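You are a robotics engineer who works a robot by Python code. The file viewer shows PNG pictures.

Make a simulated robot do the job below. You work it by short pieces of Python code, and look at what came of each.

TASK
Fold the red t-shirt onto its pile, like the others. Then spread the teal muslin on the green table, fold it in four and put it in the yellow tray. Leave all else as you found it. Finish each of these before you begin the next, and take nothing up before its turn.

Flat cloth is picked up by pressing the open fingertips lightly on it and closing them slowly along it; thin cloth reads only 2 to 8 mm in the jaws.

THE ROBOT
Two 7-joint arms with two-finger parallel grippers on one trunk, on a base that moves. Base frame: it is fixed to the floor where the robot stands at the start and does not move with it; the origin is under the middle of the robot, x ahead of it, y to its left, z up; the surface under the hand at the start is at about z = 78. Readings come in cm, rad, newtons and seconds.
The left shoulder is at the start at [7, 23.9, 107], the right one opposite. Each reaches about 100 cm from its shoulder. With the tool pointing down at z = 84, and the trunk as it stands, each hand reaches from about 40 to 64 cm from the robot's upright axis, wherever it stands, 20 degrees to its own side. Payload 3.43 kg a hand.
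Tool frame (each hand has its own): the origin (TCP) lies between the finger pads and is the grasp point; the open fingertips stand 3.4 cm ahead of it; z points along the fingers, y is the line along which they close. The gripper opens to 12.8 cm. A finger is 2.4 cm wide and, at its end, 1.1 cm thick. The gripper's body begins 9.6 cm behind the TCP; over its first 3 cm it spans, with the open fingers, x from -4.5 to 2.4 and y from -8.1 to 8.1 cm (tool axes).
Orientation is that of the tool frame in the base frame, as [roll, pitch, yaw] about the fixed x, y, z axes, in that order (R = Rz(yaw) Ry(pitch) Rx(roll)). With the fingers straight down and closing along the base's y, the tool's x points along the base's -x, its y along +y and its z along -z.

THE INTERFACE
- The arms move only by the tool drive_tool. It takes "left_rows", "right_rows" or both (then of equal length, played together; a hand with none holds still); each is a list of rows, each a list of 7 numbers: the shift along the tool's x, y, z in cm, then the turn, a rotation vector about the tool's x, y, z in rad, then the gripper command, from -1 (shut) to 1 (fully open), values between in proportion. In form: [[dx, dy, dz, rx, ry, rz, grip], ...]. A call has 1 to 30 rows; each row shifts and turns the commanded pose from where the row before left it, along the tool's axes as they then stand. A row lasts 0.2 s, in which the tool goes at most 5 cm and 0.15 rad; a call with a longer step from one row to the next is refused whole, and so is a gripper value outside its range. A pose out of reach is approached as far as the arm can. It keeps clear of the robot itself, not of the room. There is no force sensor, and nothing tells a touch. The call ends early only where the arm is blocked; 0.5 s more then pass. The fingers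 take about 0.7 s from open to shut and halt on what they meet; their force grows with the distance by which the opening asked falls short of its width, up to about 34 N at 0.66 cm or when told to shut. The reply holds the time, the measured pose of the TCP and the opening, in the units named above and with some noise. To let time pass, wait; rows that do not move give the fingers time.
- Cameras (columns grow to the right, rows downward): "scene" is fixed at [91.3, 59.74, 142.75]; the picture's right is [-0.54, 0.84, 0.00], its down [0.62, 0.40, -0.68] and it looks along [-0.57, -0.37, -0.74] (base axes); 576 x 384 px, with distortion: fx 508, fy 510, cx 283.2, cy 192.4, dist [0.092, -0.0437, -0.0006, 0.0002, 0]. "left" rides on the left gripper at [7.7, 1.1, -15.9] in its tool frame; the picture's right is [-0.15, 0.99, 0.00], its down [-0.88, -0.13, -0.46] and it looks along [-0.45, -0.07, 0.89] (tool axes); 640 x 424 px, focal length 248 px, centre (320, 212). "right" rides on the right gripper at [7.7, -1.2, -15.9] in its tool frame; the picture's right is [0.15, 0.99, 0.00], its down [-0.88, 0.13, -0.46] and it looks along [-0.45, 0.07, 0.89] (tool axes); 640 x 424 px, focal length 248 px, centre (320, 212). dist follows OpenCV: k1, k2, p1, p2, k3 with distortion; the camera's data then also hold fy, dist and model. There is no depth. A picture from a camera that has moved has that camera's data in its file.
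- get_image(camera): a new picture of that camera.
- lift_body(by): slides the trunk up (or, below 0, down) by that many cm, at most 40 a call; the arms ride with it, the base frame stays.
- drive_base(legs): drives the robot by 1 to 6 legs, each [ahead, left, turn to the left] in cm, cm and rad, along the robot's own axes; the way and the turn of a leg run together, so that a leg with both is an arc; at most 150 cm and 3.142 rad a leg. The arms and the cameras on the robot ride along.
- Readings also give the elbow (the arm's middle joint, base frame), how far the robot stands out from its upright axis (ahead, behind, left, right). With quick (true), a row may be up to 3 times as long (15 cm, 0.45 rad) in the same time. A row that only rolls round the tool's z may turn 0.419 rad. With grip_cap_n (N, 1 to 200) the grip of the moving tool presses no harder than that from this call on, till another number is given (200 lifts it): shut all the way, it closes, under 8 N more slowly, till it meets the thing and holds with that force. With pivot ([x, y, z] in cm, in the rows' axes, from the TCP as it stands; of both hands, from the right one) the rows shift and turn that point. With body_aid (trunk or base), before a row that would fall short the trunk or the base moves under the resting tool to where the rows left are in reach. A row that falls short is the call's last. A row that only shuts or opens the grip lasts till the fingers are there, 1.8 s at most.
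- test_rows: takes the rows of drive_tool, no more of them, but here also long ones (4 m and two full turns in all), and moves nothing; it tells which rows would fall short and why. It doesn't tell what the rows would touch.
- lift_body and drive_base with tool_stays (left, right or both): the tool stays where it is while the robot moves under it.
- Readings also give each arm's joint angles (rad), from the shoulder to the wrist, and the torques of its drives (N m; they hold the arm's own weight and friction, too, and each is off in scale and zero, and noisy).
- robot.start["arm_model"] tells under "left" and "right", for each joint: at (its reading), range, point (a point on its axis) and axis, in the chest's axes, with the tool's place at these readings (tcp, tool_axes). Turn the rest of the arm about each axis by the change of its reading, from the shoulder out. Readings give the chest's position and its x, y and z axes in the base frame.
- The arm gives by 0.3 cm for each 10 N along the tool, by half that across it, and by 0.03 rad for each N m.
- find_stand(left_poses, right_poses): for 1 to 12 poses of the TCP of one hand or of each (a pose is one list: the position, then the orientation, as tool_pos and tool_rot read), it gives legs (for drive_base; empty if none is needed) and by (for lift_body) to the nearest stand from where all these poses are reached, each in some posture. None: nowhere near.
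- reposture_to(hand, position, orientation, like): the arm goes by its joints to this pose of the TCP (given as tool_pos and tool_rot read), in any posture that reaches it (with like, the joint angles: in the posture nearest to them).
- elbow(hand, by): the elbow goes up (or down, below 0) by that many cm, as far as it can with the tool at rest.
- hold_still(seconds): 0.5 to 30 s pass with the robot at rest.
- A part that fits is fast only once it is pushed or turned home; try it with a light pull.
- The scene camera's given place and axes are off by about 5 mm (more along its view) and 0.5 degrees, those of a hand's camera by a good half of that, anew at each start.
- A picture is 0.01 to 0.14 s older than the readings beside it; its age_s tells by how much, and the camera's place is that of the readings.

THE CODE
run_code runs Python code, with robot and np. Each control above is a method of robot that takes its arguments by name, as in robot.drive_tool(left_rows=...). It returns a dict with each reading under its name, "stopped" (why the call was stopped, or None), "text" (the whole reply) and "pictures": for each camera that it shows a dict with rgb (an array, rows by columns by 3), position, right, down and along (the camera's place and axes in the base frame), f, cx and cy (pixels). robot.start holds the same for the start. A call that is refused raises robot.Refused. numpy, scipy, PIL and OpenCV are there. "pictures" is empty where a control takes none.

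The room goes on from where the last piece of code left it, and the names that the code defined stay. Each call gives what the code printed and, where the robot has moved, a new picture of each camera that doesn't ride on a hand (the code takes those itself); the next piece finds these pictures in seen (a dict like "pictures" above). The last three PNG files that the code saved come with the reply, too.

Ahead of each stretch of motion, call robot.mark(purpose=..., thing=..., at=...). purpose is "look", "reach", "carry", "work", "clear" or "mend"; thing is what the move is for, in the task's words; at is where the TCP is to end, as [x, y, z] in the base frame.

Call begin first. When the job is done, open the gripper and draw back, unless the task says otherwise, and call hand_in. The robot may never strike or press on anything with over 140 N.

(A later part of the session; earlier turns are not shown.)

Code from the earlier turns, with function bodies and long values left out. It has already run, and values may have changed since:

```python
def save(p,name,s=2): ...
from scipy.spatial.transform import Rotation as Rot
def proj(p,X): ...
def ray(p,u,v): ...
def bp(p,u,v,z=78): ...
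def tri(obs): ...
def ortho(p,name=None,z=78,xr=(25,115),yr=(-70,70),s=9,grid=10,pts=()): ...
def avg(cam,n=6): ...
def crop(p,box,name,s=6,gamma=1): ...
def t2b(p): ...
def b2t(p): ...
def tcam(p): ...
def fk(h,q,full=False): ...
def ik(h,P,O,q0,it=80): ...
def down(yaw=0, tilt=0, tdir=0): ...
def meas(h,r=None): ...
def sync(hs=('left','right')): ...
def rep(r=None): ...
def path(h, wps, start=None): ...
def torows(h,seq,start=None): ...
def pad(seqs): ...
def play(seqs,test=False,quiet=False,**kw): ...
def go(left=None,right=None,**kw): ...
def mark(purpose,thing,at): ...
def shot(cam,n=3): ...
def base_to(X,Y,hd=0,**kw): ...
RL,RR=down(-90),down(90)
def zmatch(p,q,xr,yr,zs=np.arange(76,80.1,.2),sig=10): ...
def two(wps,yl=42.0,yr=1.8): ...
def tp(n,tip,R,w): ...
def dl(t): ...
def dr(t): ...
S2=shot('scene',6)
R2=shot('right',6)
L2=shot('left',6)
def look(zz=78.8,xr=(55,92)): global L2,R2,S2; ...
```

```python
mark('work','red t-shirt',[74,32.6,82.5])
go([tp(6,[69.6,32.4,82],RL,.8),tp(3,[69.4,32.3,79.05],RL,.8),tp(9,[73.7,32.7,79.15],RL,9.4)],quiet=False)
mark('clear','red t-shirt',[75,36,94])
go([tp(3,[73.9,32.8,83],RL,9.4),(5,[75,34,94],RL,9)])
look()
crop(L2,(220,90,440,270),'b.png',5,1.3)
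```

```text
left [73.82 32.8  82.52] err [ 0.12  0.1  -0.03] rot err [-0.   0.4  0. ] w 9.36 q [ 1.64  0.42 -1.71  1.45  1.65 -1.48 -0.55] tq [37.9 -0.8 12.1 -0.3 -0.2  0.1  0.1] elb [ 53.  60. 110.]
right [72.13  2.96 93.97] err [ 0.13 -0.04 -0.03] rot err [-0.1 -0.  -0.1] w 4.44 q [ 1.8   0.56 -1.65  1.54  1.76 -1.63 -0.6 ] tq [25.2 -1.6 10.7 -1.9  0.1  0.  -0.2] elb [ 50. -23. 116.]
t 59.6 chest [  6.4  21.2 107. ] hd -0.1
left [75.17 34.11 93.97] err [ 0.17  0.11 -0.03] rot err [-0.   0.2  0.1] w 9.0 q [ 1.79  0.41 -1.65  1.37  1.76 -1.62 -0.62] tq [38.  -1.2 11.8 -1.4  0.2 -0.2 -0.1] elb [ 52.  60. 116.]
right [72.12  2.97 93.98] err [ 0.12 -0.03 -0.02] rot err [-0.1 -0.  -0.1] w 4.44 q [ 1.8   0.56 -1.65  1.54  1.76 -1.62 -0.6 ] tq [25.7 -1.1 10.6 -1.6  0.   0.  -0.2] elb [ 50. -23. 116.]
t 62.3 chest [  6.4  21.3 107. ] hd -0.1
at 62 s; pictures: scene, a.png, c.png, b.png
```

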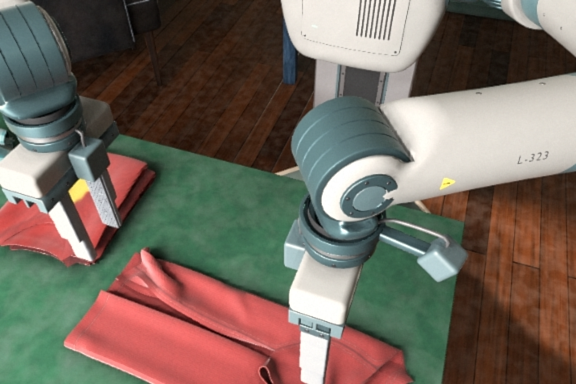

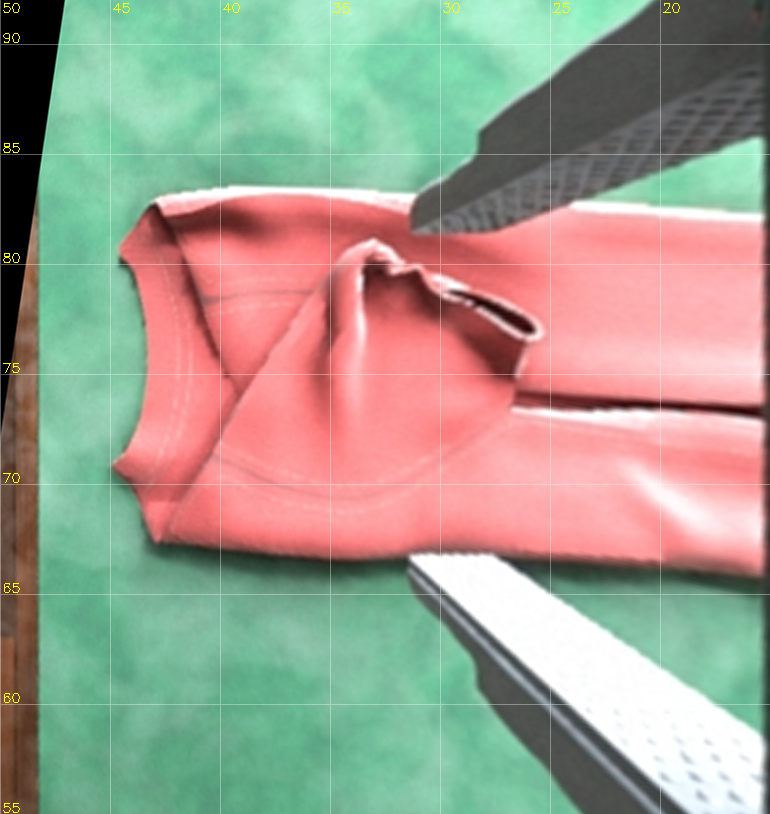

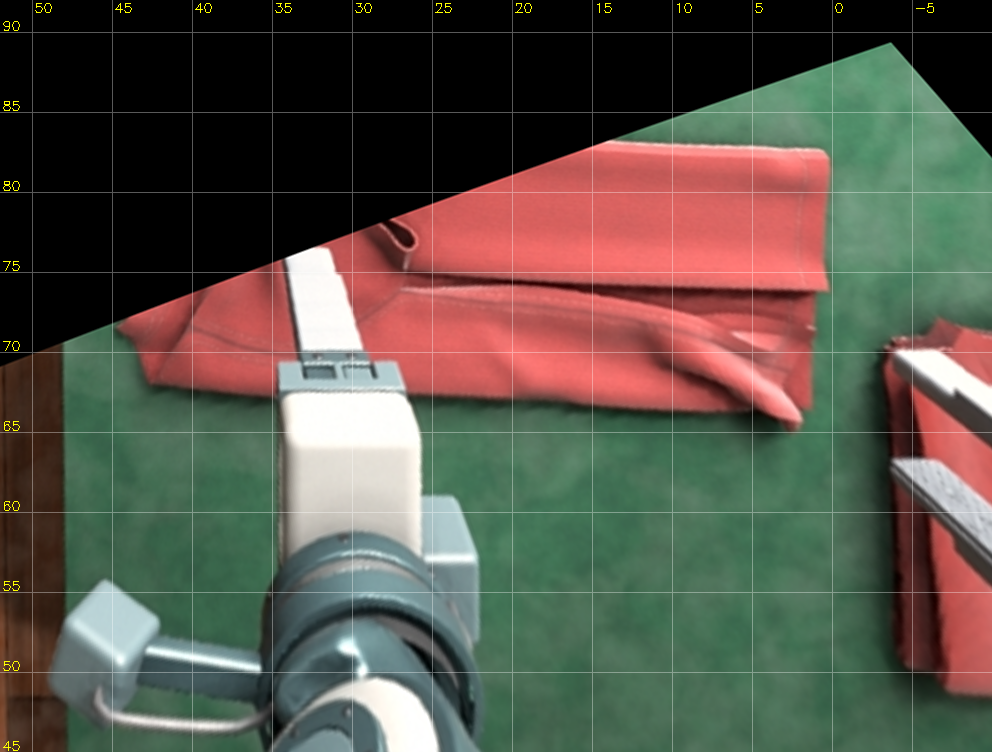

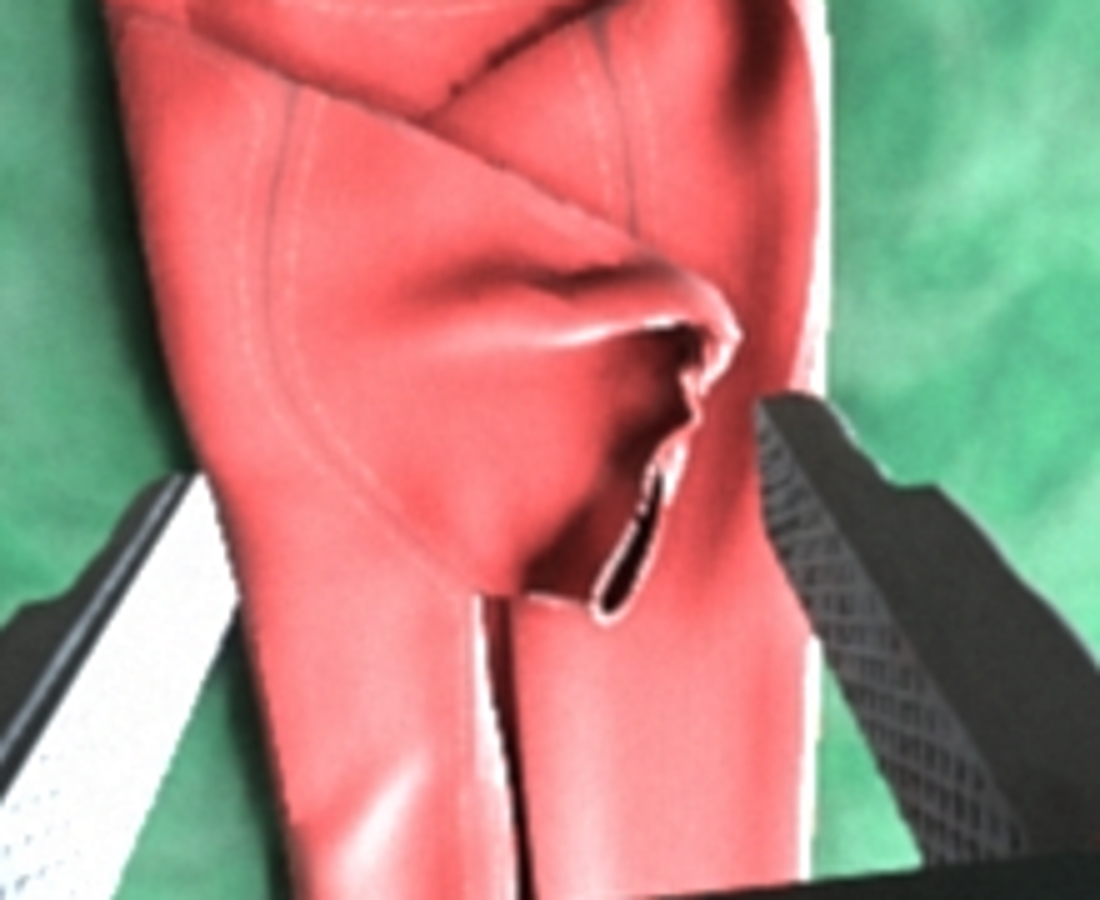

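```python
def ori(yaw,tx=0,ty=0):
    # fingers lean toward +X by tx, toward +Y by ty (deg)
    return Rot.from_euler('x',np.radians(ty)).as_matrix()@Rot.from_euler('y',np.radians(-tx)).as_matrix()@down(yaw)
print(ori(0,10,20)[:,2])
def testw(wl,wr,dbase=(0,0,0)):
    a={}
    for h,w in(('left',wl),('right',wr)):
        if w: a[h+'_rows']=torows(h,[(np.array(p)-dbase,R,ww) for n,p,R,ww in w])
    return robot.test_rows(**a)['text']
def halfplan(lean,ty):
    wl=[tp(1,[79.8,20,88],ori(-135,-lean/2,3),4.4),tp(1,[79.8,2,84],ori(-180,-lean,6),4.4),tp(1,[79.8,2,78],ori(-180,-lean,6),4.4),tp(1,[80.3,22,94],ori(-180,-lean,-10),0),tp(1,[81,39,81],ori(-180,-lean,-ty),0)]
    wr=[tp(1,[68.6,2,88],ori(45,lean/2,3),4.4),tp(1,[68.6,2,84],ori(0,lean,6),4.4),tp(1,[68.6,2,78],ori(0,lean,6),4.4),tp(1,[69.1,22,94],ori(0,lean,-10),0),tp(1,[69.8,39,81],ori(0,lean,-ty),0)]
    return wl,wr
for B in[(18,14),(17,18),(20,14),(22,12)]:
    for lean in(0,4,8):
        print(B,lean,testw(*halfplan(lean,35),dbase=np.array([B[0]-6.4,B[1]-21.3,0]))[:600])
```

```text
[ 0.17364818  0.33682409 -0.92541658]
(18, 14) 0 right hand would fall short: row 5 (row 5: joint 2, 6 at its end (1 is at the shoulder); short by 9.3 cm and 0.175 rad; no clear posture reaches the last pose from here; it does with the base 14.1 cm ahead and 14.1 to the left; it does with the tool turned by [0.506, 0.105, 0.0] rad about the base axes; with body_aid the robot looks for a place from which the rows are in reach)
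(18, 14) 4 right hand would fall short: row 5 (row 5: joint 2, 6 at its end (1 is at the shoulder); short by 9.1 cm and 0.175 rad; no clear posture reaches the last pose from here; it does with the base 14.1 cm ahead and 14.1 to the left; it does with the tool turned by [0.506, 0.14, 0.035] rad about the base axes; with body_aid the robot looks for a place from which the rows are in reach)
(18, 14) 8 right hand would fall short: row 5 (row 5: joint 2, 6 at its end (1 is at the shoulder); short by 8.8 cm and 0.175 rad; no clear posture reaches the last pose from here; it does with the base 14.1 cm ahead and 14.1 to the left; it does with the tool turned by [0.489, 0.157, 0.052] rad about the base axes; with body_aid the robot looks for a place from which the rows are in reach)
(17, 18) 0 right hand would fall short: row 5 (row 5: joint 2, 6 at its end (1 is at the shoulder); short by 6.3 cm and 0.122 rad; no clear posture reaches the last pose from here; it does with the base 7.1 cm ahead and 7.1 to the left; it does with the tool turned by [0.506, 0.105, 0.0] rad about the base axes; with body_aid the robot looks for a place from which the rows are in reach)
(17, 18) 4 right hand would fall short: row 5 (row 5: joint 2, 6 at its end (1 is at the shoulder); short by 5.9 cm and 0.122 rad; no clear posture reaches the last pose from here; it does with the base 7.1 cm ahead and 7.1 to the left; it does with the tool turned by [0.506, 0.14, 0.035] rad about the base axes; with body_aid the robot looks for a place from which the rows are in reach)
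(17, 18) 8 right hand would fall short: row 5 (row 5: joint 2, 6 at its end (1 is at the shoulder); short by 5.6 cm and 0.105 rad; no clear posture reaches the last pose from here; it does with the base 7.1 cm ahead and 7.1 to the left; it does with the tool turned by [0.489, 0.157, 0.052] rad about the base axes; with body_aid the robot looks for a place from which the rows are in reach)
(20, 14) 0 right hand would fall short: row 5 (row 5: joint 2, 6 at its end (1 is at the shoulder); short by 9.1 cm and 0.175 rad; no clear posture reaches the last pose from here; it does with the base 14.1 cm ahead and 14.1 to the left; it does with the tool turned by [0.506, 0.105, 0.0] rad about the base axes; with body_aid the robot looks for a place from which the rows are in reach)
(20, 14) 4 right hand would fall short: row 5 (row 5: joint 2, 6 at its end (1 is at the shoulder); short by 8.9 cm and 0.175 rad; no clear posture reaches the last pose from here; it does with the base 14.1 cm ahead and 14.1 to the left; it does with the tool turned by [0.506, 0.14, 0.035] rad about the base axes; with body_aid the robot looks for a place from which the rows are in reach)
(20, 14) 8 right hand would fall short: row 5 (row 5: joint 2, 6 at its end (1 is at the shoulder); short by 8.7 cm and 0.175 rad; no clear posture reaches the last pose from here; it does with the base 14.1 cm ahead and 14.1 to the left; it does with the tool turned by [0.489, 0.157, 0.052] rad about the base axes; with body_aid the robot looks for a place from which the rows are in reach)
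(22, 12) 0 right hand would fall short: row 5 (row 5: joint 2 at its end (1 is at the shoulder); short by 10.6 cm and 0.209 rad; no clear posture reaches the last pose from here; it does with the base 0.0 cm ahead and 20.0 to the left; with body_aid the robot looks for a place from which the rows are in reach)
(22, 12) 4 right hand would fall short: row 5 (row 5: joint 2, 6 at its end (1 is at the shoulder); short by 10.4 cm and 0.192 rad; no clear posture reaches the last pose from here; it does with the base 0.0 cm ahead and 20.0 to the left; with body_aid the robot looks for a place from which the rows are in reach)
(22, 12) 8 right hand would fall short: row 5 (row 5: joint 2, 6 at its end (1 is at the shoulder); short by 10.3 cm and 0.192 rad; no clear posture reaches the last pose from here; it does with the base 0.0 cm ahead and 20.0 to the left; with body_aid the robot looks for a place from which the rows are in reach)
at 62 s; pictures: scene
```

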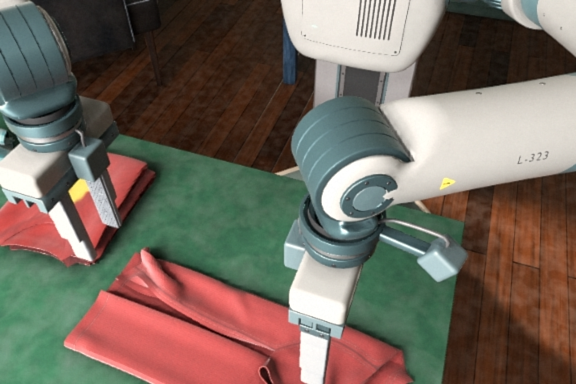

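```python
for B in[(6.4,21.3),(12,22),(16,22),(14,25),(17,20)]:
    for ty in(20,28,35):
        print(B,ty,testw(*halfplan(5,ty),dbase=np.array([B[0]-6.4,B[1]-21.3,0]))[:160])
# does the test see the other arm?
print(testw([tp(1,[72,10,88],ori(-90),4)],[tp(1,[72,8,88],ori(90),4)]))
```

```text
(6.4, 21.3) 20 left hand would fall short: row 2, 3, 4 (row 2: joint 2 at its end (1 is at the shoulder); short by 11.4 cm and 0.471 rad; another posture of the arm reaches th
(6.4, 21.3) 28 left hand would fall short: row 2, 3, 4 (row 2: joint 2 at its end (1 is at the shoulder); short by 11.4 cm and 0.471 rad; another posture of the arm reaches th
(6.4, 21.3) 35 left hand would fall short: row 2, 3, 4 (row 2: joint 2 at its end (1 is at the shoulder); short by 11.4 cm and 0.471 rad; another posture of the arm reaches th
(12, 22) 20 left hand would fall short: row 2, 3 (row 2: joint 2 at its end (1 is at the shoulder); short by 4.1 cm and 0.157 rad; another posture of the arm reaches the la
(12, 22) 28 left hand would fall short: row 2, 3 (row 2: joint 2 at its end (1 is at the shoulder); short by 4.1 cm and 0.157 rad; another posture of the arm reaches the la
(12, 22) 35 left hand would fall short: row 2, 3 (row 2: joint 2 at its end (1 is at the shoulder); short by 4.1 cm and 0.157 rad; another posture of the arm reaches the la
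(16, 22) 20 left hand would fall short: row 2, 3 (row 2: joint 2 at its end (1 is at the shoulder); short by 0.6 cm and 0.017 rad; another posture of the arm reaches the la
(16, 22) 28 left hand would fall short: row 2, 3 (row 2: joint 2 at its end (1 is at the shoulder); short by 0.6 cm and 0.017 rad; another posture of the arm reaches the la
(16, 22) 35 left hand would fall short: row 2, 3 (row 2: joint 2 at its end (1 is at the shoulder); short by 0.6 cm and 0.017 rad; another posture of the arm reaches the la
(14, 25) 20 left hand would fall short: row 2, 3, 4 (row 2: joint 2 at its end (1 is at the shoulder); short by 5.0 cm and 0.192 rad; another posture of the arm reaches the
(14, 25) 28 left hand would fall short: row 2, 3, 4 (row 2: joint 2 at its end (1 is at the shoulder); short by 5.0 cm and 0.192 rad; another posture of the arm reaches the
(14, 25) 35 left hand would fall short: row 2, 3, 4 (row 2: joint 2 at its end (1 is at the shoulder); short by 5.0 cm and 0.192 rad; another posture of the arm reaches the
(17, 20) 20 every row is in reach
(17, 20) 28 right hand would fall short: row 5 (row 5: joint 2, 6 at its end (1 is at the shoulder); short by 2.0 cm and 0.035 rad; no clear posture reaches the last pose f
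(17, 20) 35 right hand would fall short: row 5 (row 5: joint 2, 6 at its end (1 is at the shoulder); short by 4.2 cm and 0.087 rad; no clear posture reaches the last pose f
left hand would fall short: row 1 (row 1: the arm would meet the other arm; short by 5.2 cm and 0.0 rad; the last pose is in reach with the trunk moved by 15.0 cm; with body_aid the robot looks for a place from which the rows are in reach)
right hand would fall short: row 1 (row 1: the arm would meet the other arm; short by 1.0 cm and 0.0 rad; another posture of the arm reaches the last pose; with body_aid the robot looks for a place from which the rows are in reach)
at 62 s; pictures: scene
```

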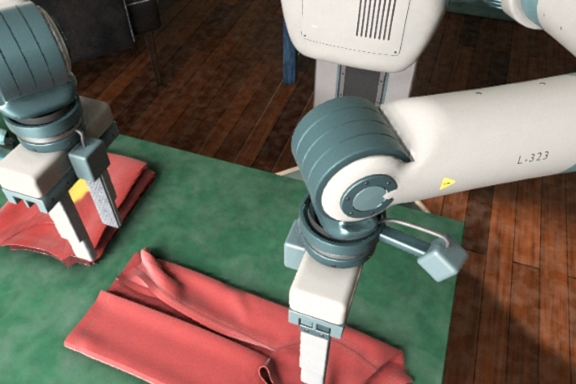

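```python
mark('reach','red t-shirt',[79.8,2,88])
base_to(17.5,19.8,0,tool_stays='both')
LE=3
wl=[tp(7,[80,18,89],ori(-135,-LE/2,3),5.5),tp(7,[79.8,2,84.5],ori(-180,-LE,6),4.6)]
wr=[tp(7,[68,2.2,88],ori(45,LE/2,3),4.6),tp(7,[68.6,2.2,84.5],ori(0,LE,6),4.6)]
go(wl,wr,test=True)
```

```text
left [74.88 34.25 93.9 ] err [0. 0. 0.] rot err [0. 0. 0.] w 9.0 q [ 1.83  0.58 -1.64  1.84  1.8  -1.58 -0.32] tq [33.  -1.5 12.1 -1.5  0.1 -0.2 -0. ] elb [ 61.  65. 116.]
right [71.89  3.11 94.  ] err [0. 0. 0.] rot err [0. 0. 0.] w 4.44 q [ 1.85  0.68 -1.64  1.96  1.81 -1.59 -0.3 ] tq [20.9 -1.9 10.1 -2.5  0.1 -0.  -0.2] elb [ 59. -28. 116.]
t 65.6 chest [ 17.9  20.2 107. ] hd 0.0
left rows 14 max step 2.61 0.113
right rows 14 max step 0.95 0.113
every row is in reach
at 66 s; pictures: scene
```

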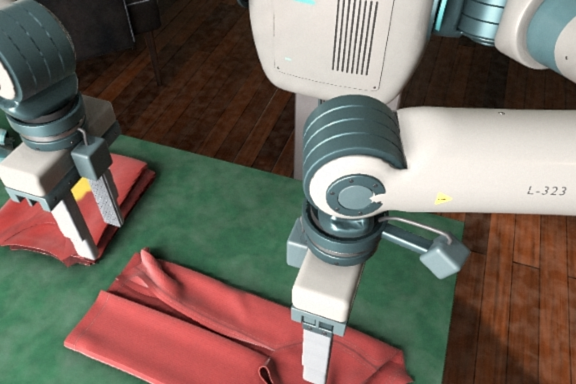

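```python
go(wl,wr)
L2,R2,S2=shot('left'),shot('right'),shot('scene')
ortho(L2,'a.png',z=78.4,xr=(60,90),yr=(-10,20),s=28,grid=5)
ortho(R2,'b.png',z=78.4,xr=(58,88),yr=(-10,20),s=28,grid=5)
crop(S2,(30,200,230,384),'c.png',5,.9)
```

```text
left [79.99  1.57 87.9 ] err [ 0.01 -0.07  0.02] rot err [ 0.2 -0.1  0.1] w 4.56 q [ 1.67 -0.3  -1.6   0.87  1.68 -1.7  -1.98] tq [37.5  0.3  8.9 -0.2 -0.1 -0.1  0. ] elb [ 64.  29. 111.]
right [68.41  1.83 87.84] err [-0.02 -0.02 -0.04] rot err [-0.  0. -0.] w 4.56 q [ 1.82  0.81 -1.75  2.16  1.68 -1.36  1.34] tq [19.2 -2.1 10.2 -2.2  0.   0.2 -0.3] elb [ 56. -32. 114.]
t 69.2 chest [ 17.9  20.  107. ] hd 0.0
at 69 s; pictures: scene, a.png, b.png, c.png
```

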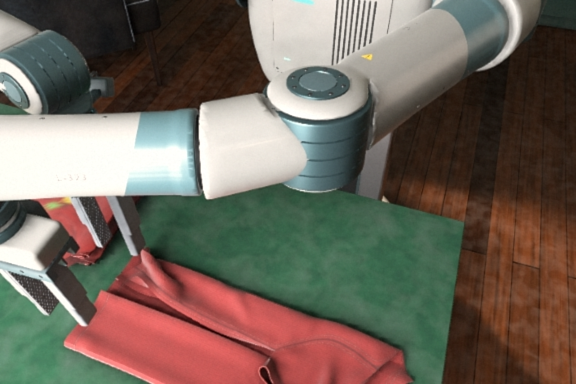

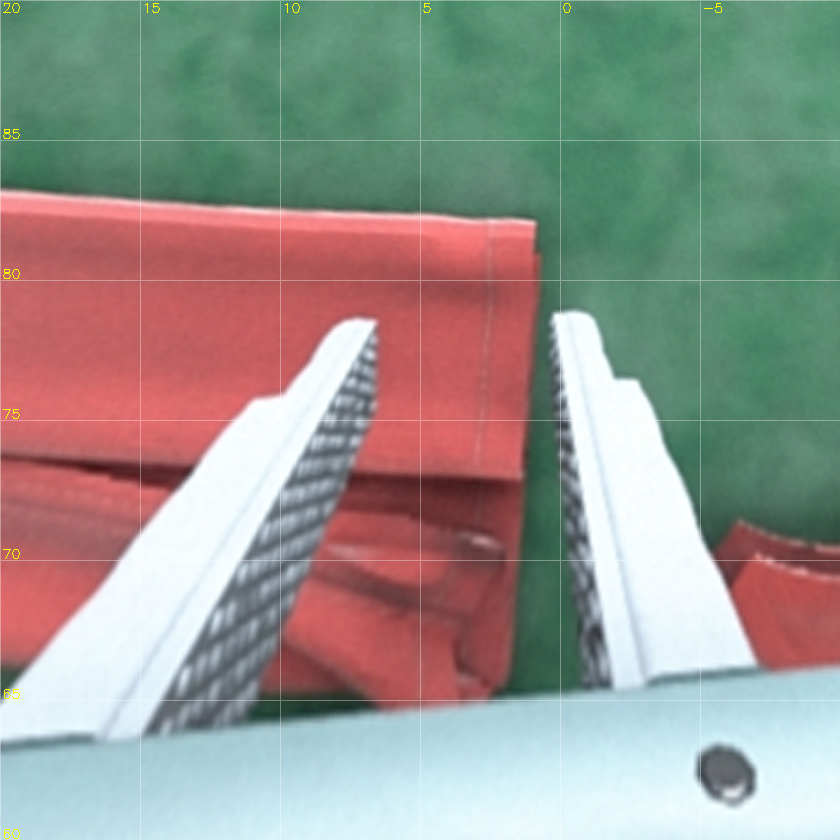

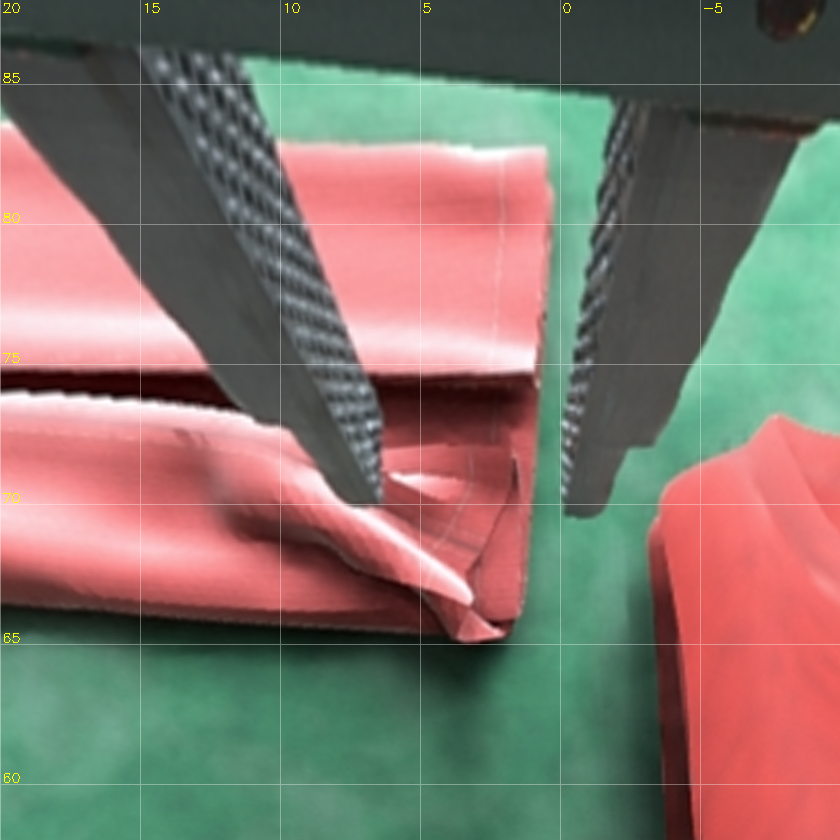

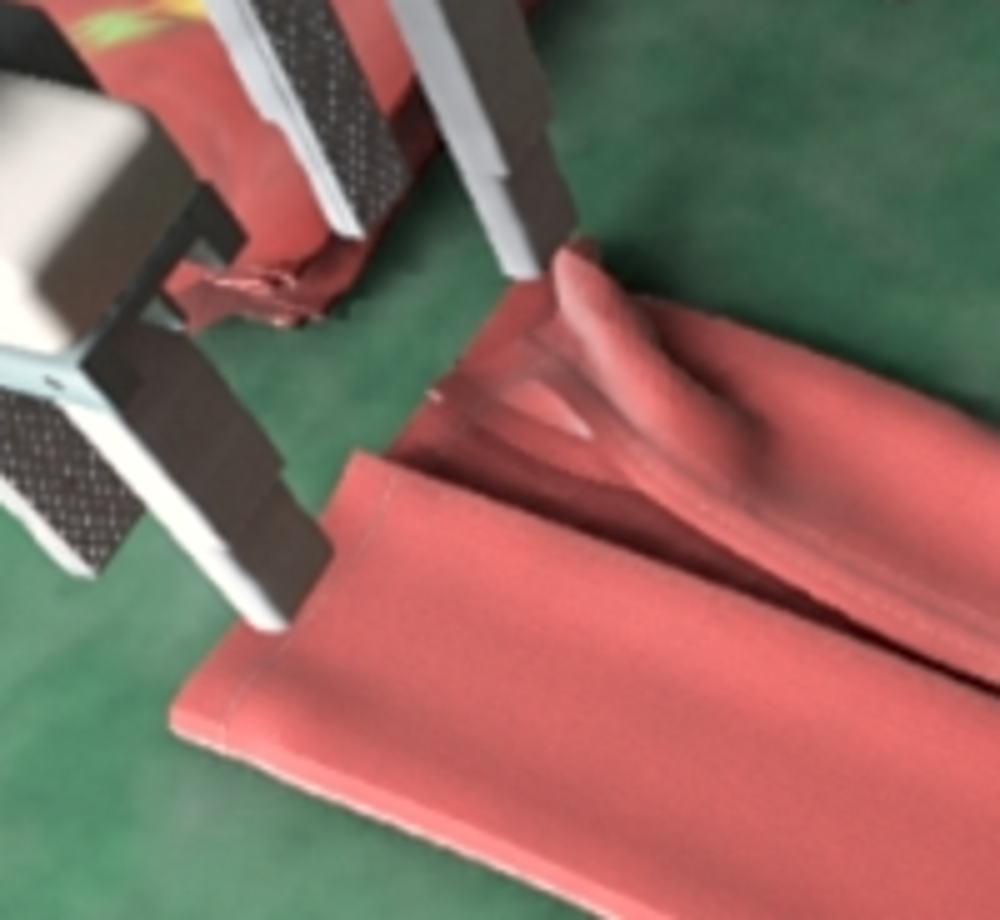

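```python
OL,OR=ori(-180,-LE,6),ori(0,LE,6)
mark('reach','red t-shirt',[79.5,2.5,81.6])
go([tp(3,[79.5,2.5,80.5],OL,5),tp(3,[79.5,2.5,78.22],OL,5)],[tp(3,[68.8,3.3,80.5],OR,5.2),tp(3,[68.8,3.3,78.22],OR,5.2)])
mark('work','red t-shirt',[79.5,4.5,81.5])
go([tp(9,[79.5,4.5,78.05],OL,0),(2,None,None,0)],[tp(9,[68.8,5.3,78.05],OR,0),(2,None,None,0)])
L2,R2,S2=shot('left'),shot('right'),shot('scene')
crop(L2,(200,90,440,290),'a.png',4);crop(R2,(200,90,440,290),'b.png',4)
crop(S2,(30,200,230,384),'c.png',5,.9)
```

```text
left [79.63  2.09 81.76] err [-0.05 -0.05  0.16] rot err [-0.3 -0.   0.1] w 5.04 q [ 1.59 -0.27 -1.66  0.92  1.65 -1.62 -1.95] tq [35.5  0.2  8.5 -1.  -0.6  0.3  0.1] elb [ 65.  30. 107.]
right [68.62  2.94 81.81] err [ 0.   -0.01  0.21] rot err [ 0.1  0.2 -0. ] w 5.2 q [ 1.72  0.78 -1.81  2.15  1.56 -1.29  1.38] tq [18.2 -1.7  8.2 -0.8  0.1 -0.1 -0.1] elb [ 57. -31. 111.]
t 71.2 chest [ 17.9  20.1 107. ] hd 0.0
left [79.6   4.   81.69] err [-0.08 -0.15  0.26] rot err [ 0.2  0.1 -0. ] w 0.64 q [ 1.59 -0.22 -1.66  1.    1.64 -1.62 -1.93] tq [34.1  0.3  7.5 -0.6 -0.4 -0.5 -0. ] elb [ 66.  32. 107.]
right [68.66  4.8  81.79] err [ 0.04 -0.14  0.36] rot err [-0.  -0.4 -0.1] w 0.8 q [ 1.72  0.73 -1.8   2.15  1.54 -1.29  1.43] tq [16.1 -3.2  7.3 -0.3  0.4  0.5 -0.2] elb [ 59. -30. 111.]
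t 78.9 chest [ 17.8  20.  107. ] hd 0.0
at 79 s; pictures: scene, a.png, b.png, c.png
```

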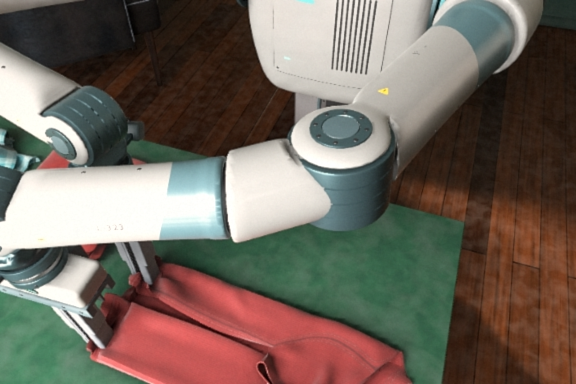

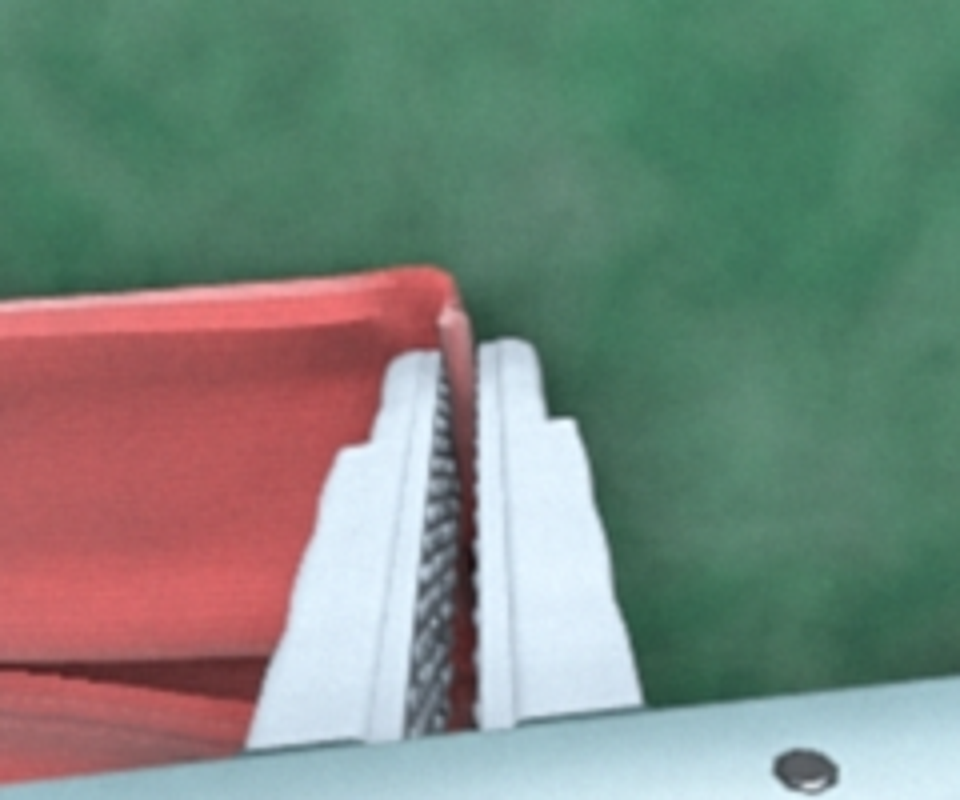

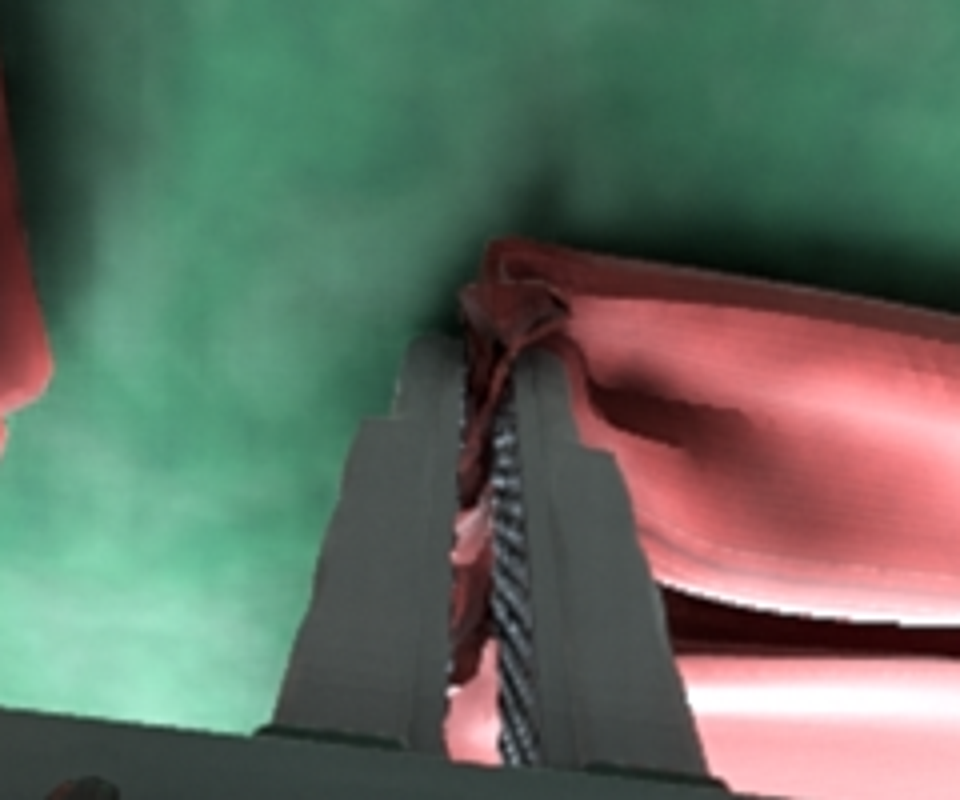

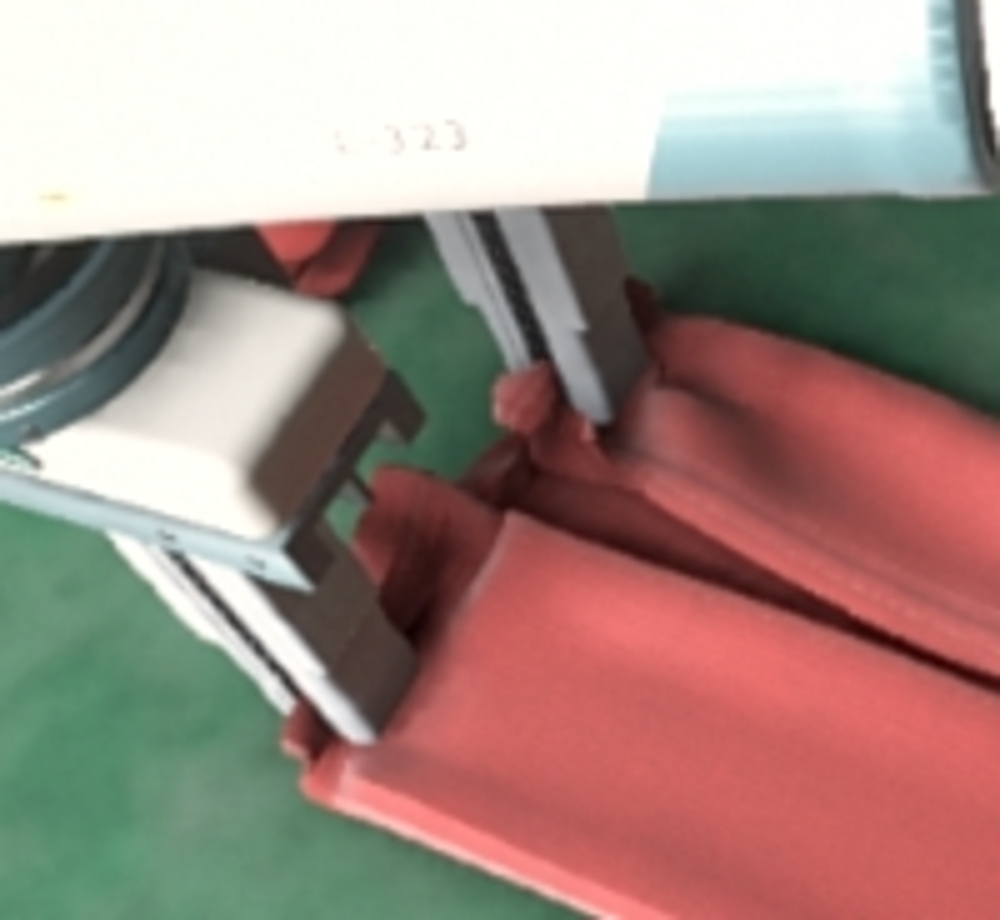

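```python
def hw(n,Y,z,ty,tyr=None,w=0):
    f=(Y-4.5)/34
    return tp(n,[79.5+1.2*f,Y,z],ori(-180,-LE,ty),w),tp(n,[68.8+1.1*f,Y+.8,z],ori(0,LE,ty if tyr is None else tyr),w)
def hws(l): 
    a=[hw(*k) for k in l]; return [i[0] for i in a],[i[1] for i in a]
p1=[(3,6.0,82.5,6),(4,11,89,4),(3,16.5,92.3,0)]
p2=[(3,23,93.6,-7),(3,30,91.8,-14,-13),(3,35.5,87.3,-23,-18),(4,38.4,81.2,-33,-22)]
go(*hws(p1+p2),test=True)
mark('work','red t-shirt',[80.9,40.3,84])
go(*hws(p1))
L2,R2,S2=shot('left'),shot('right'),shot('scene')
crop(L2,(140,60,500,300),'a.png',3);crop(R2,(140,60,500,300),'b.png',3)
save(S2,'c.png')
```

```text
left rows 23 max step 2.72 0.052
right rows 23 max step 2.65 0.041
every row is in reach
left [80.03 16.44 95.69] err [-0.07 -0.06 -0.01] rot err [ 0.   0.1 -0.1] w 0.48 q [ 1.76  0.13 -1.52  1.35  1.79 -1.7  -1.91] tq [38.9  0.4 11.5 -1.3 -0.  -0.2 -0. ] elb [ 66.  47. 115.]
right [69.03 17.23 95.73] err [ 0.01 -0.07  0.03] rot err [-0.   0.  -0.1] w 0.68 q [ 1.94  0.37 -1.68  1.94  1.85 -1.47  1.54] tq [23.   0.3 10.6 -3.2  0.1  0.1 -0.2] elb [ 63. -16. 122.]
t 81.5 chest [ 18.   20.1 107.1] hd 0.0
at 82 s; pictures: scene, a.png, b.png, c.png
```

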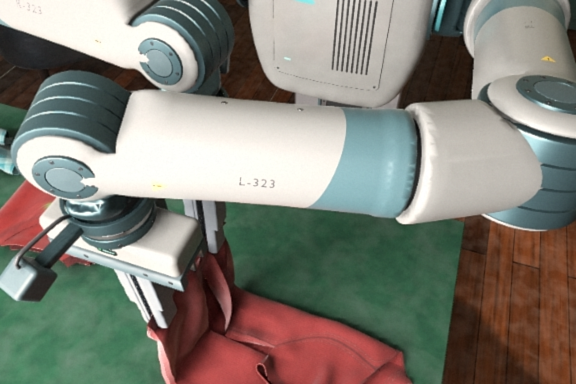

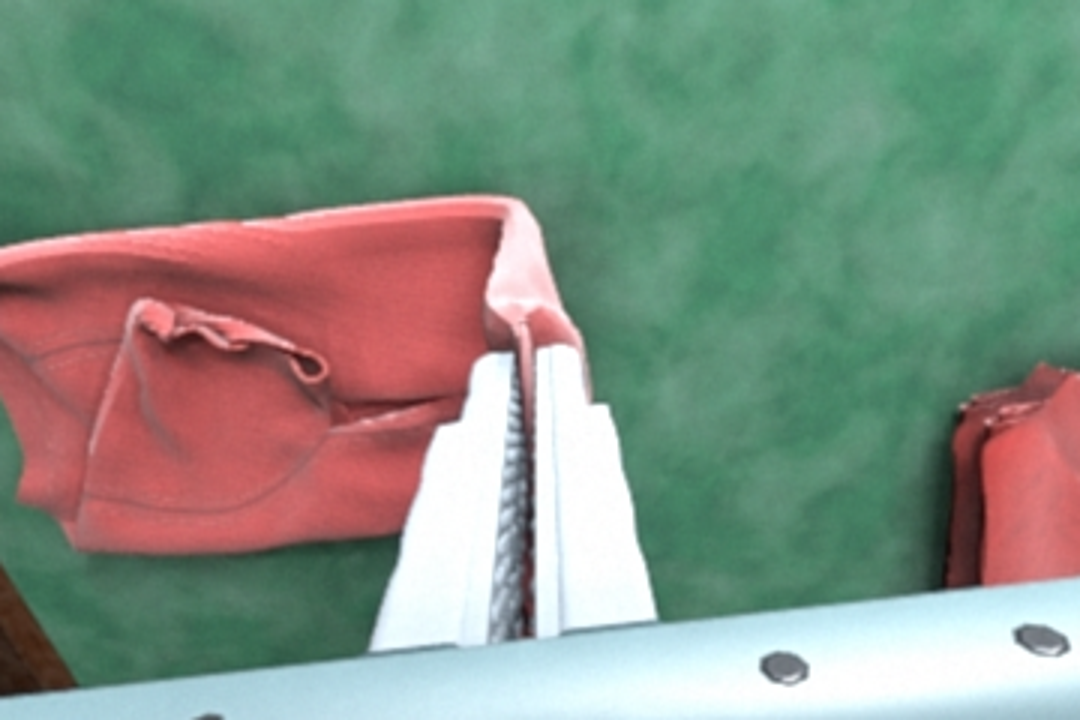

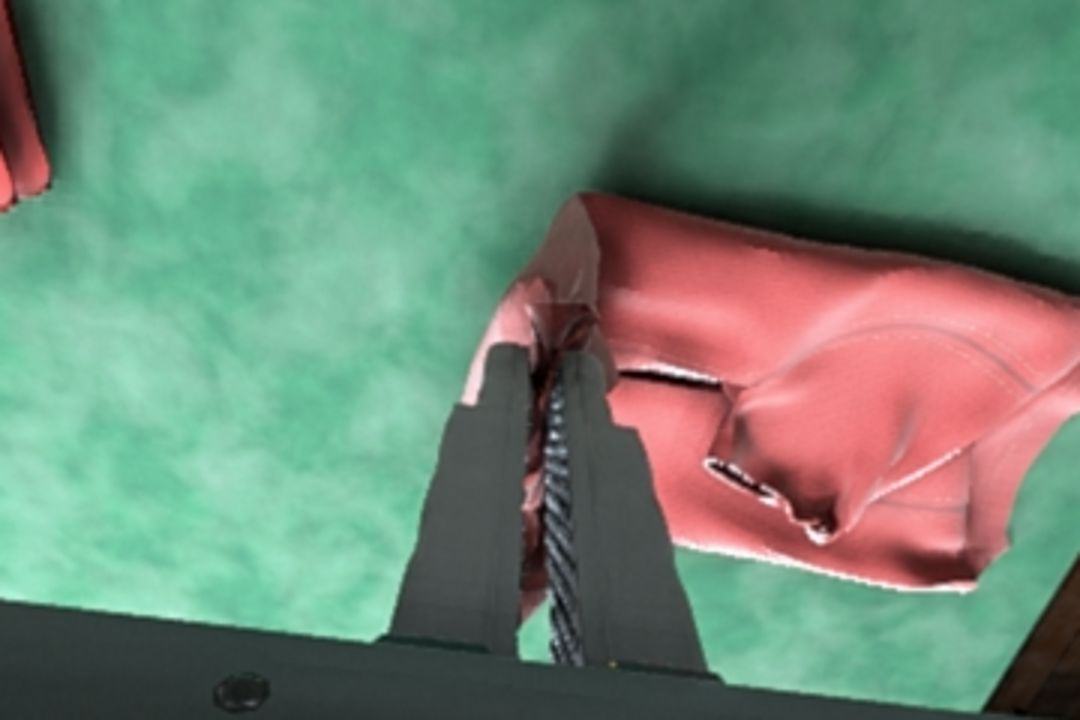

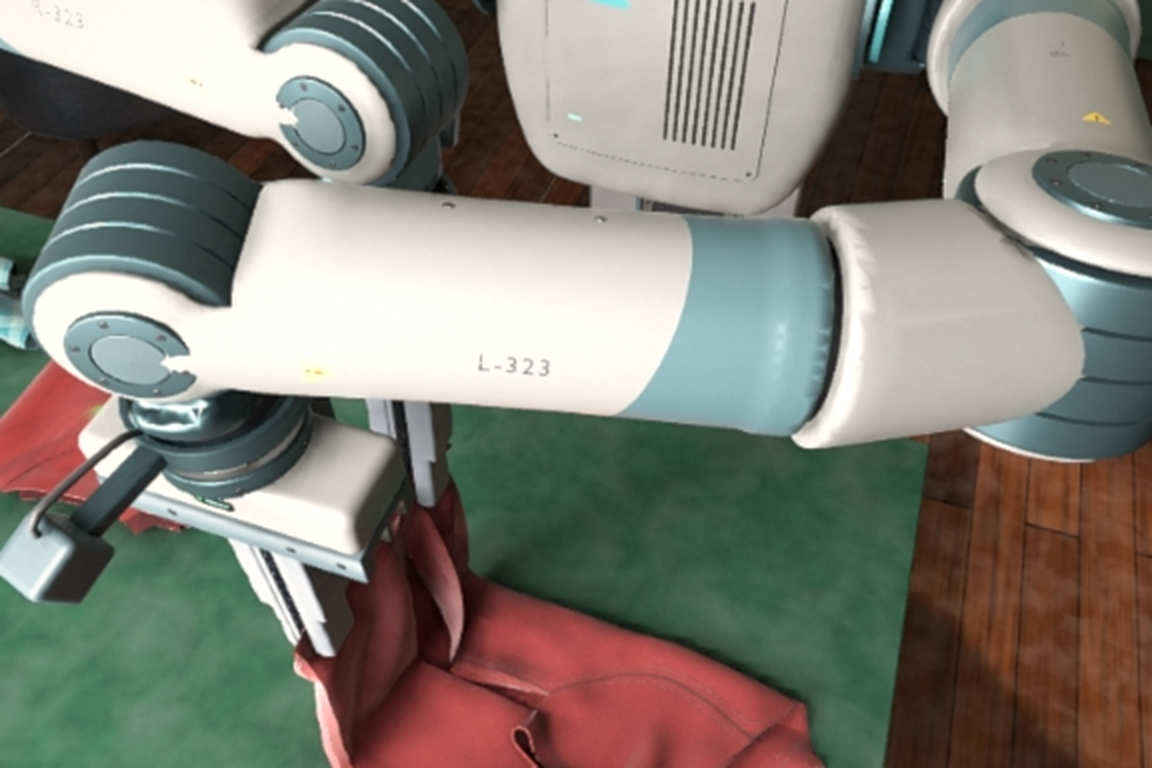

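```python
go(*hws(p2))
L2,R2,S2=shot('left'),shot('right'),shot('scene')
ortho(L2,'a.png',z=79.3,xr=(60,90),yr=(15,50),s=26,grid=5)
ortho(R2,'b.png',z=79.3,xr=(60,90),yr=(15,50),s=26,grid=5)
save(S2,'c.png')
```

```text
left [80.9 40.3 84. ] err [ 0.02  0.05 -0.05] rot err [0.1 0.1 0. ] w 0.48 q [ 1.37  0.83 -1.34  1.61  1.9  -1.31 -2.44] tq [33.7  0.9 12.9  1.3  0.5  0.6  0. ] elb [ 55.  74. 102.]
right [69.72 40.53 84.35] err [-0.    0.06  0.  ] rot err [-0.1 -0.1 -0.1] w 0.68 q [ 1.71 -0.4  -1.78  1.12  1.72 -1.77  1.49] tq [22.5  2.5  8.4 -1.7  0.1 -0.3 -0.2] elb [ 62.  16. 112.]
t 85.4 chest [ 17.9  20.5 107. ] hd 0.0
at 86 s; pictures: scene, a.png, b.png, c.png
```

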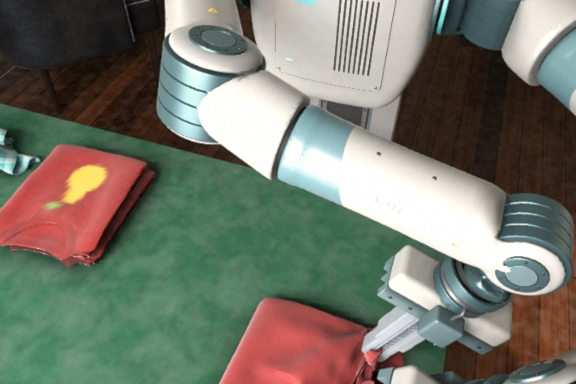

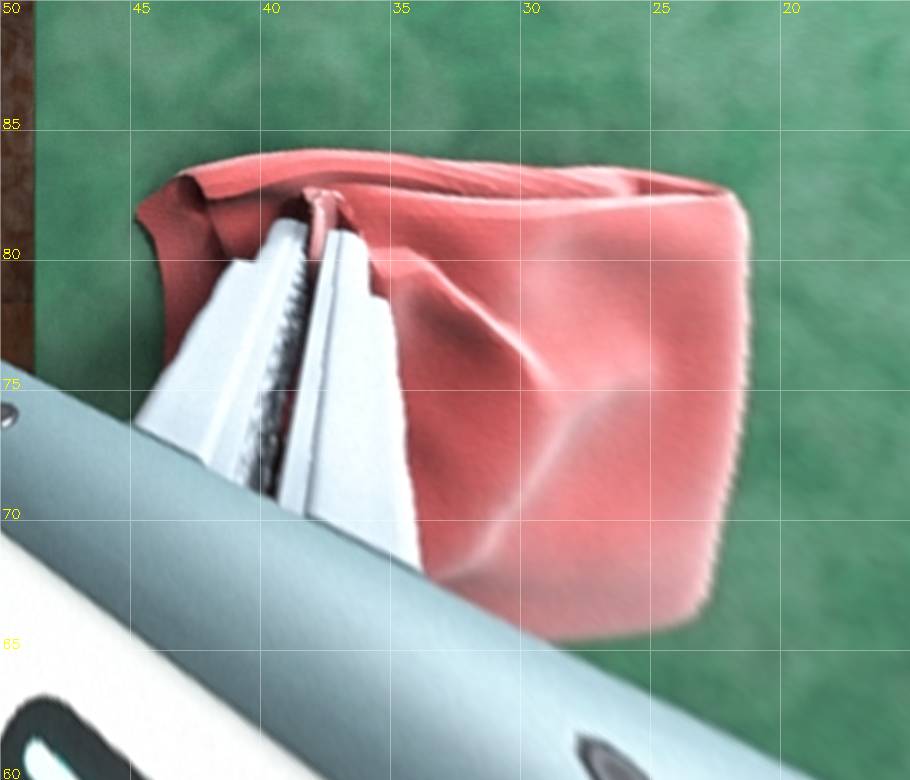

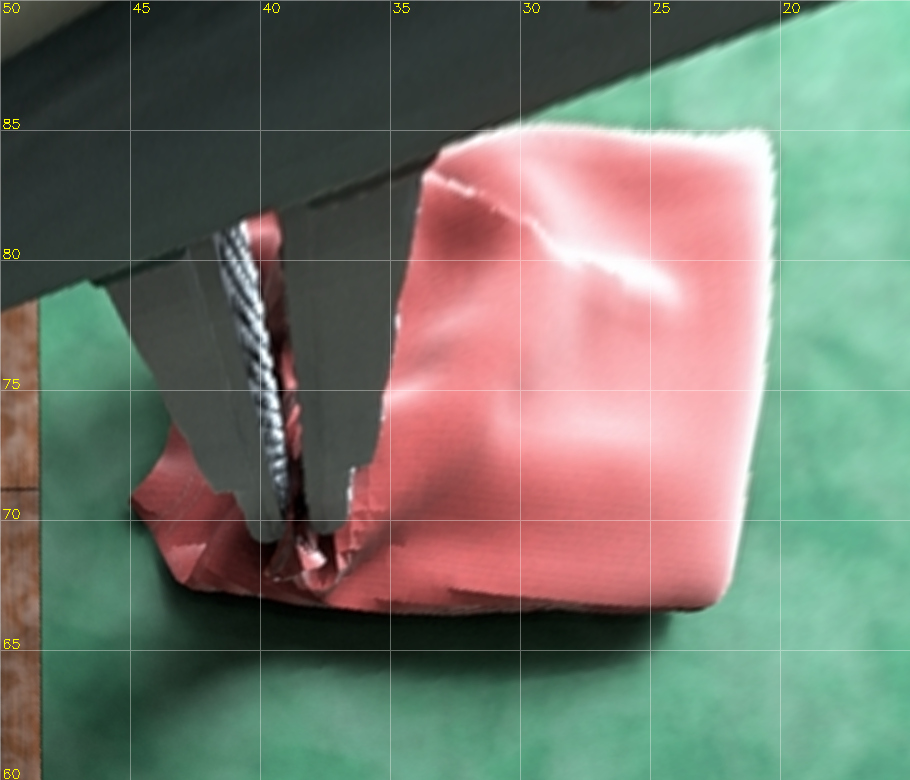

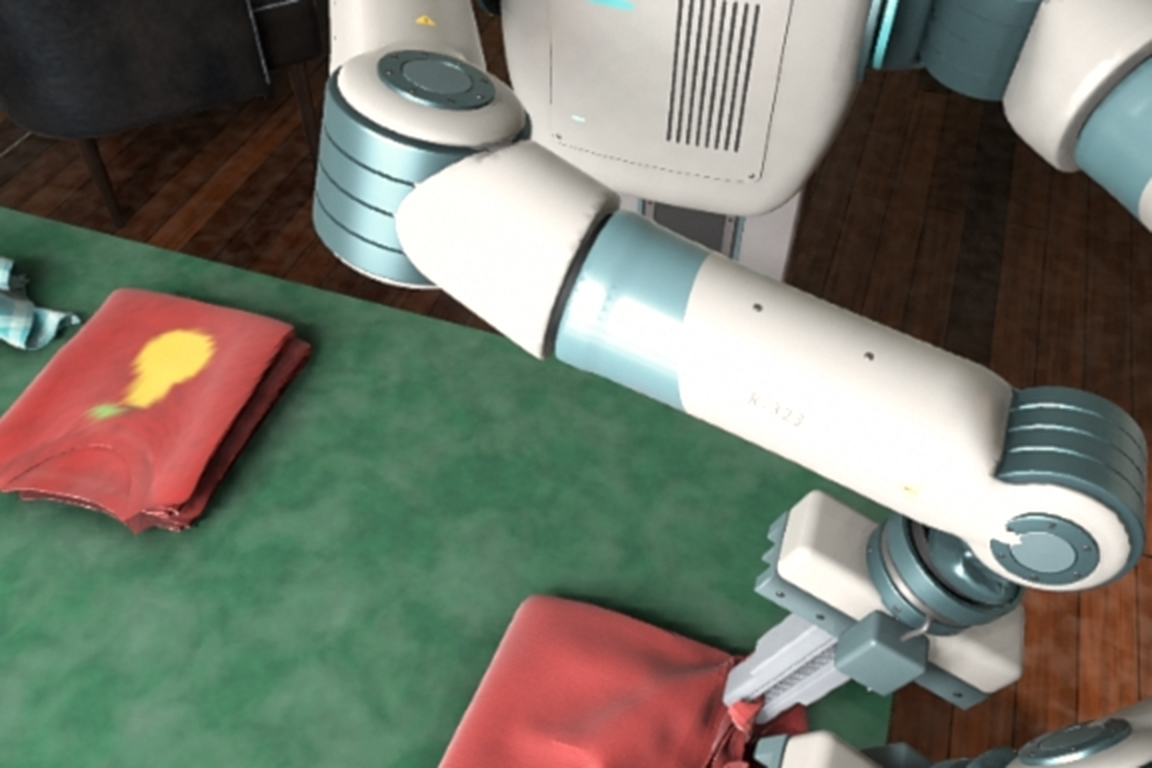

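```python
def hb(n,Yl,Yr,z,tl,tr,w): return tp(n,[80.9,Yl,z],ori(-180,-LE,tl),w),tp(n,[69.9,Yr,z],ori(0,LE,tr),w)
def hbs(l):
    a=[hb(*k) for k in l]; return [i[0] for i in a],[i[1] for i in a]
rel=hbs([(2,39.0,39.4,80.9,-30,-20,0),(4,40.6,41.0,80.7,-18,-12,3),(4,43.8,44.2,80.6,-8,-4,3.4),(3,44.6,45,85,-4,-2,4)])
nxt=([tp(8,[80.3,23,91],ori(-180,-LE,15),6)],[tp(8,[69.3,24,91],ori(0,LE,15),6)])
go(rel[0]+nxt[0],rel[1]+nxt[1],test=True)
mark('clear','red t-shirt',[81,44.8,88.4])
go(*rel,quiet=True)
mark('reach','red t-shirt',[80.5,22,94.3])
go(*nxt)
L2,R2,S2=shot('left'),shot('right'),shot('scene')
ortho(L2,'a.png',z=79.8,xr=(60,90),yr=(15,50),s=26,grid=5)
ortho(R2,'b.png',z=79.8,xr=(60,90),yr=(15,50),s=26,grid=5)
save(S2,'c.png')
```

```text
left rows 21 max step 4.85 0.052
right rows 21 max step 4.72 0.037
every row is in reach
left [80.43 22.12 94.3 ] err [-0.04 -0.01  0.02] rot err [-0.2 -0.1  0.3] w 6.04 q [ 1.84  0.12 -1.7   1.35  1.8  -1.79 -1.94] tq [37.4  1.3 11.7 -1.5 -0.1 -0.4  0.1] elb [ 66.  46. 118.]
right [69.1  23.11 94.24] err [-0.02 -0.01 -0.04] rot err [-0.2 -0.  -0. ] w 6.0 q [ 1.73  0.38 -1.47  1.96  1.7  -1.4   1.61] tq [23.7 -0.8 10.8 -2.4  0.   0.4 -0.2] elb [ 65. -16. 114.]
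t 92.7 chest [ 18.   20.2 106.9] hd 0.0
at 93 s; pictures: scene, a.png, b.png, c.png
```

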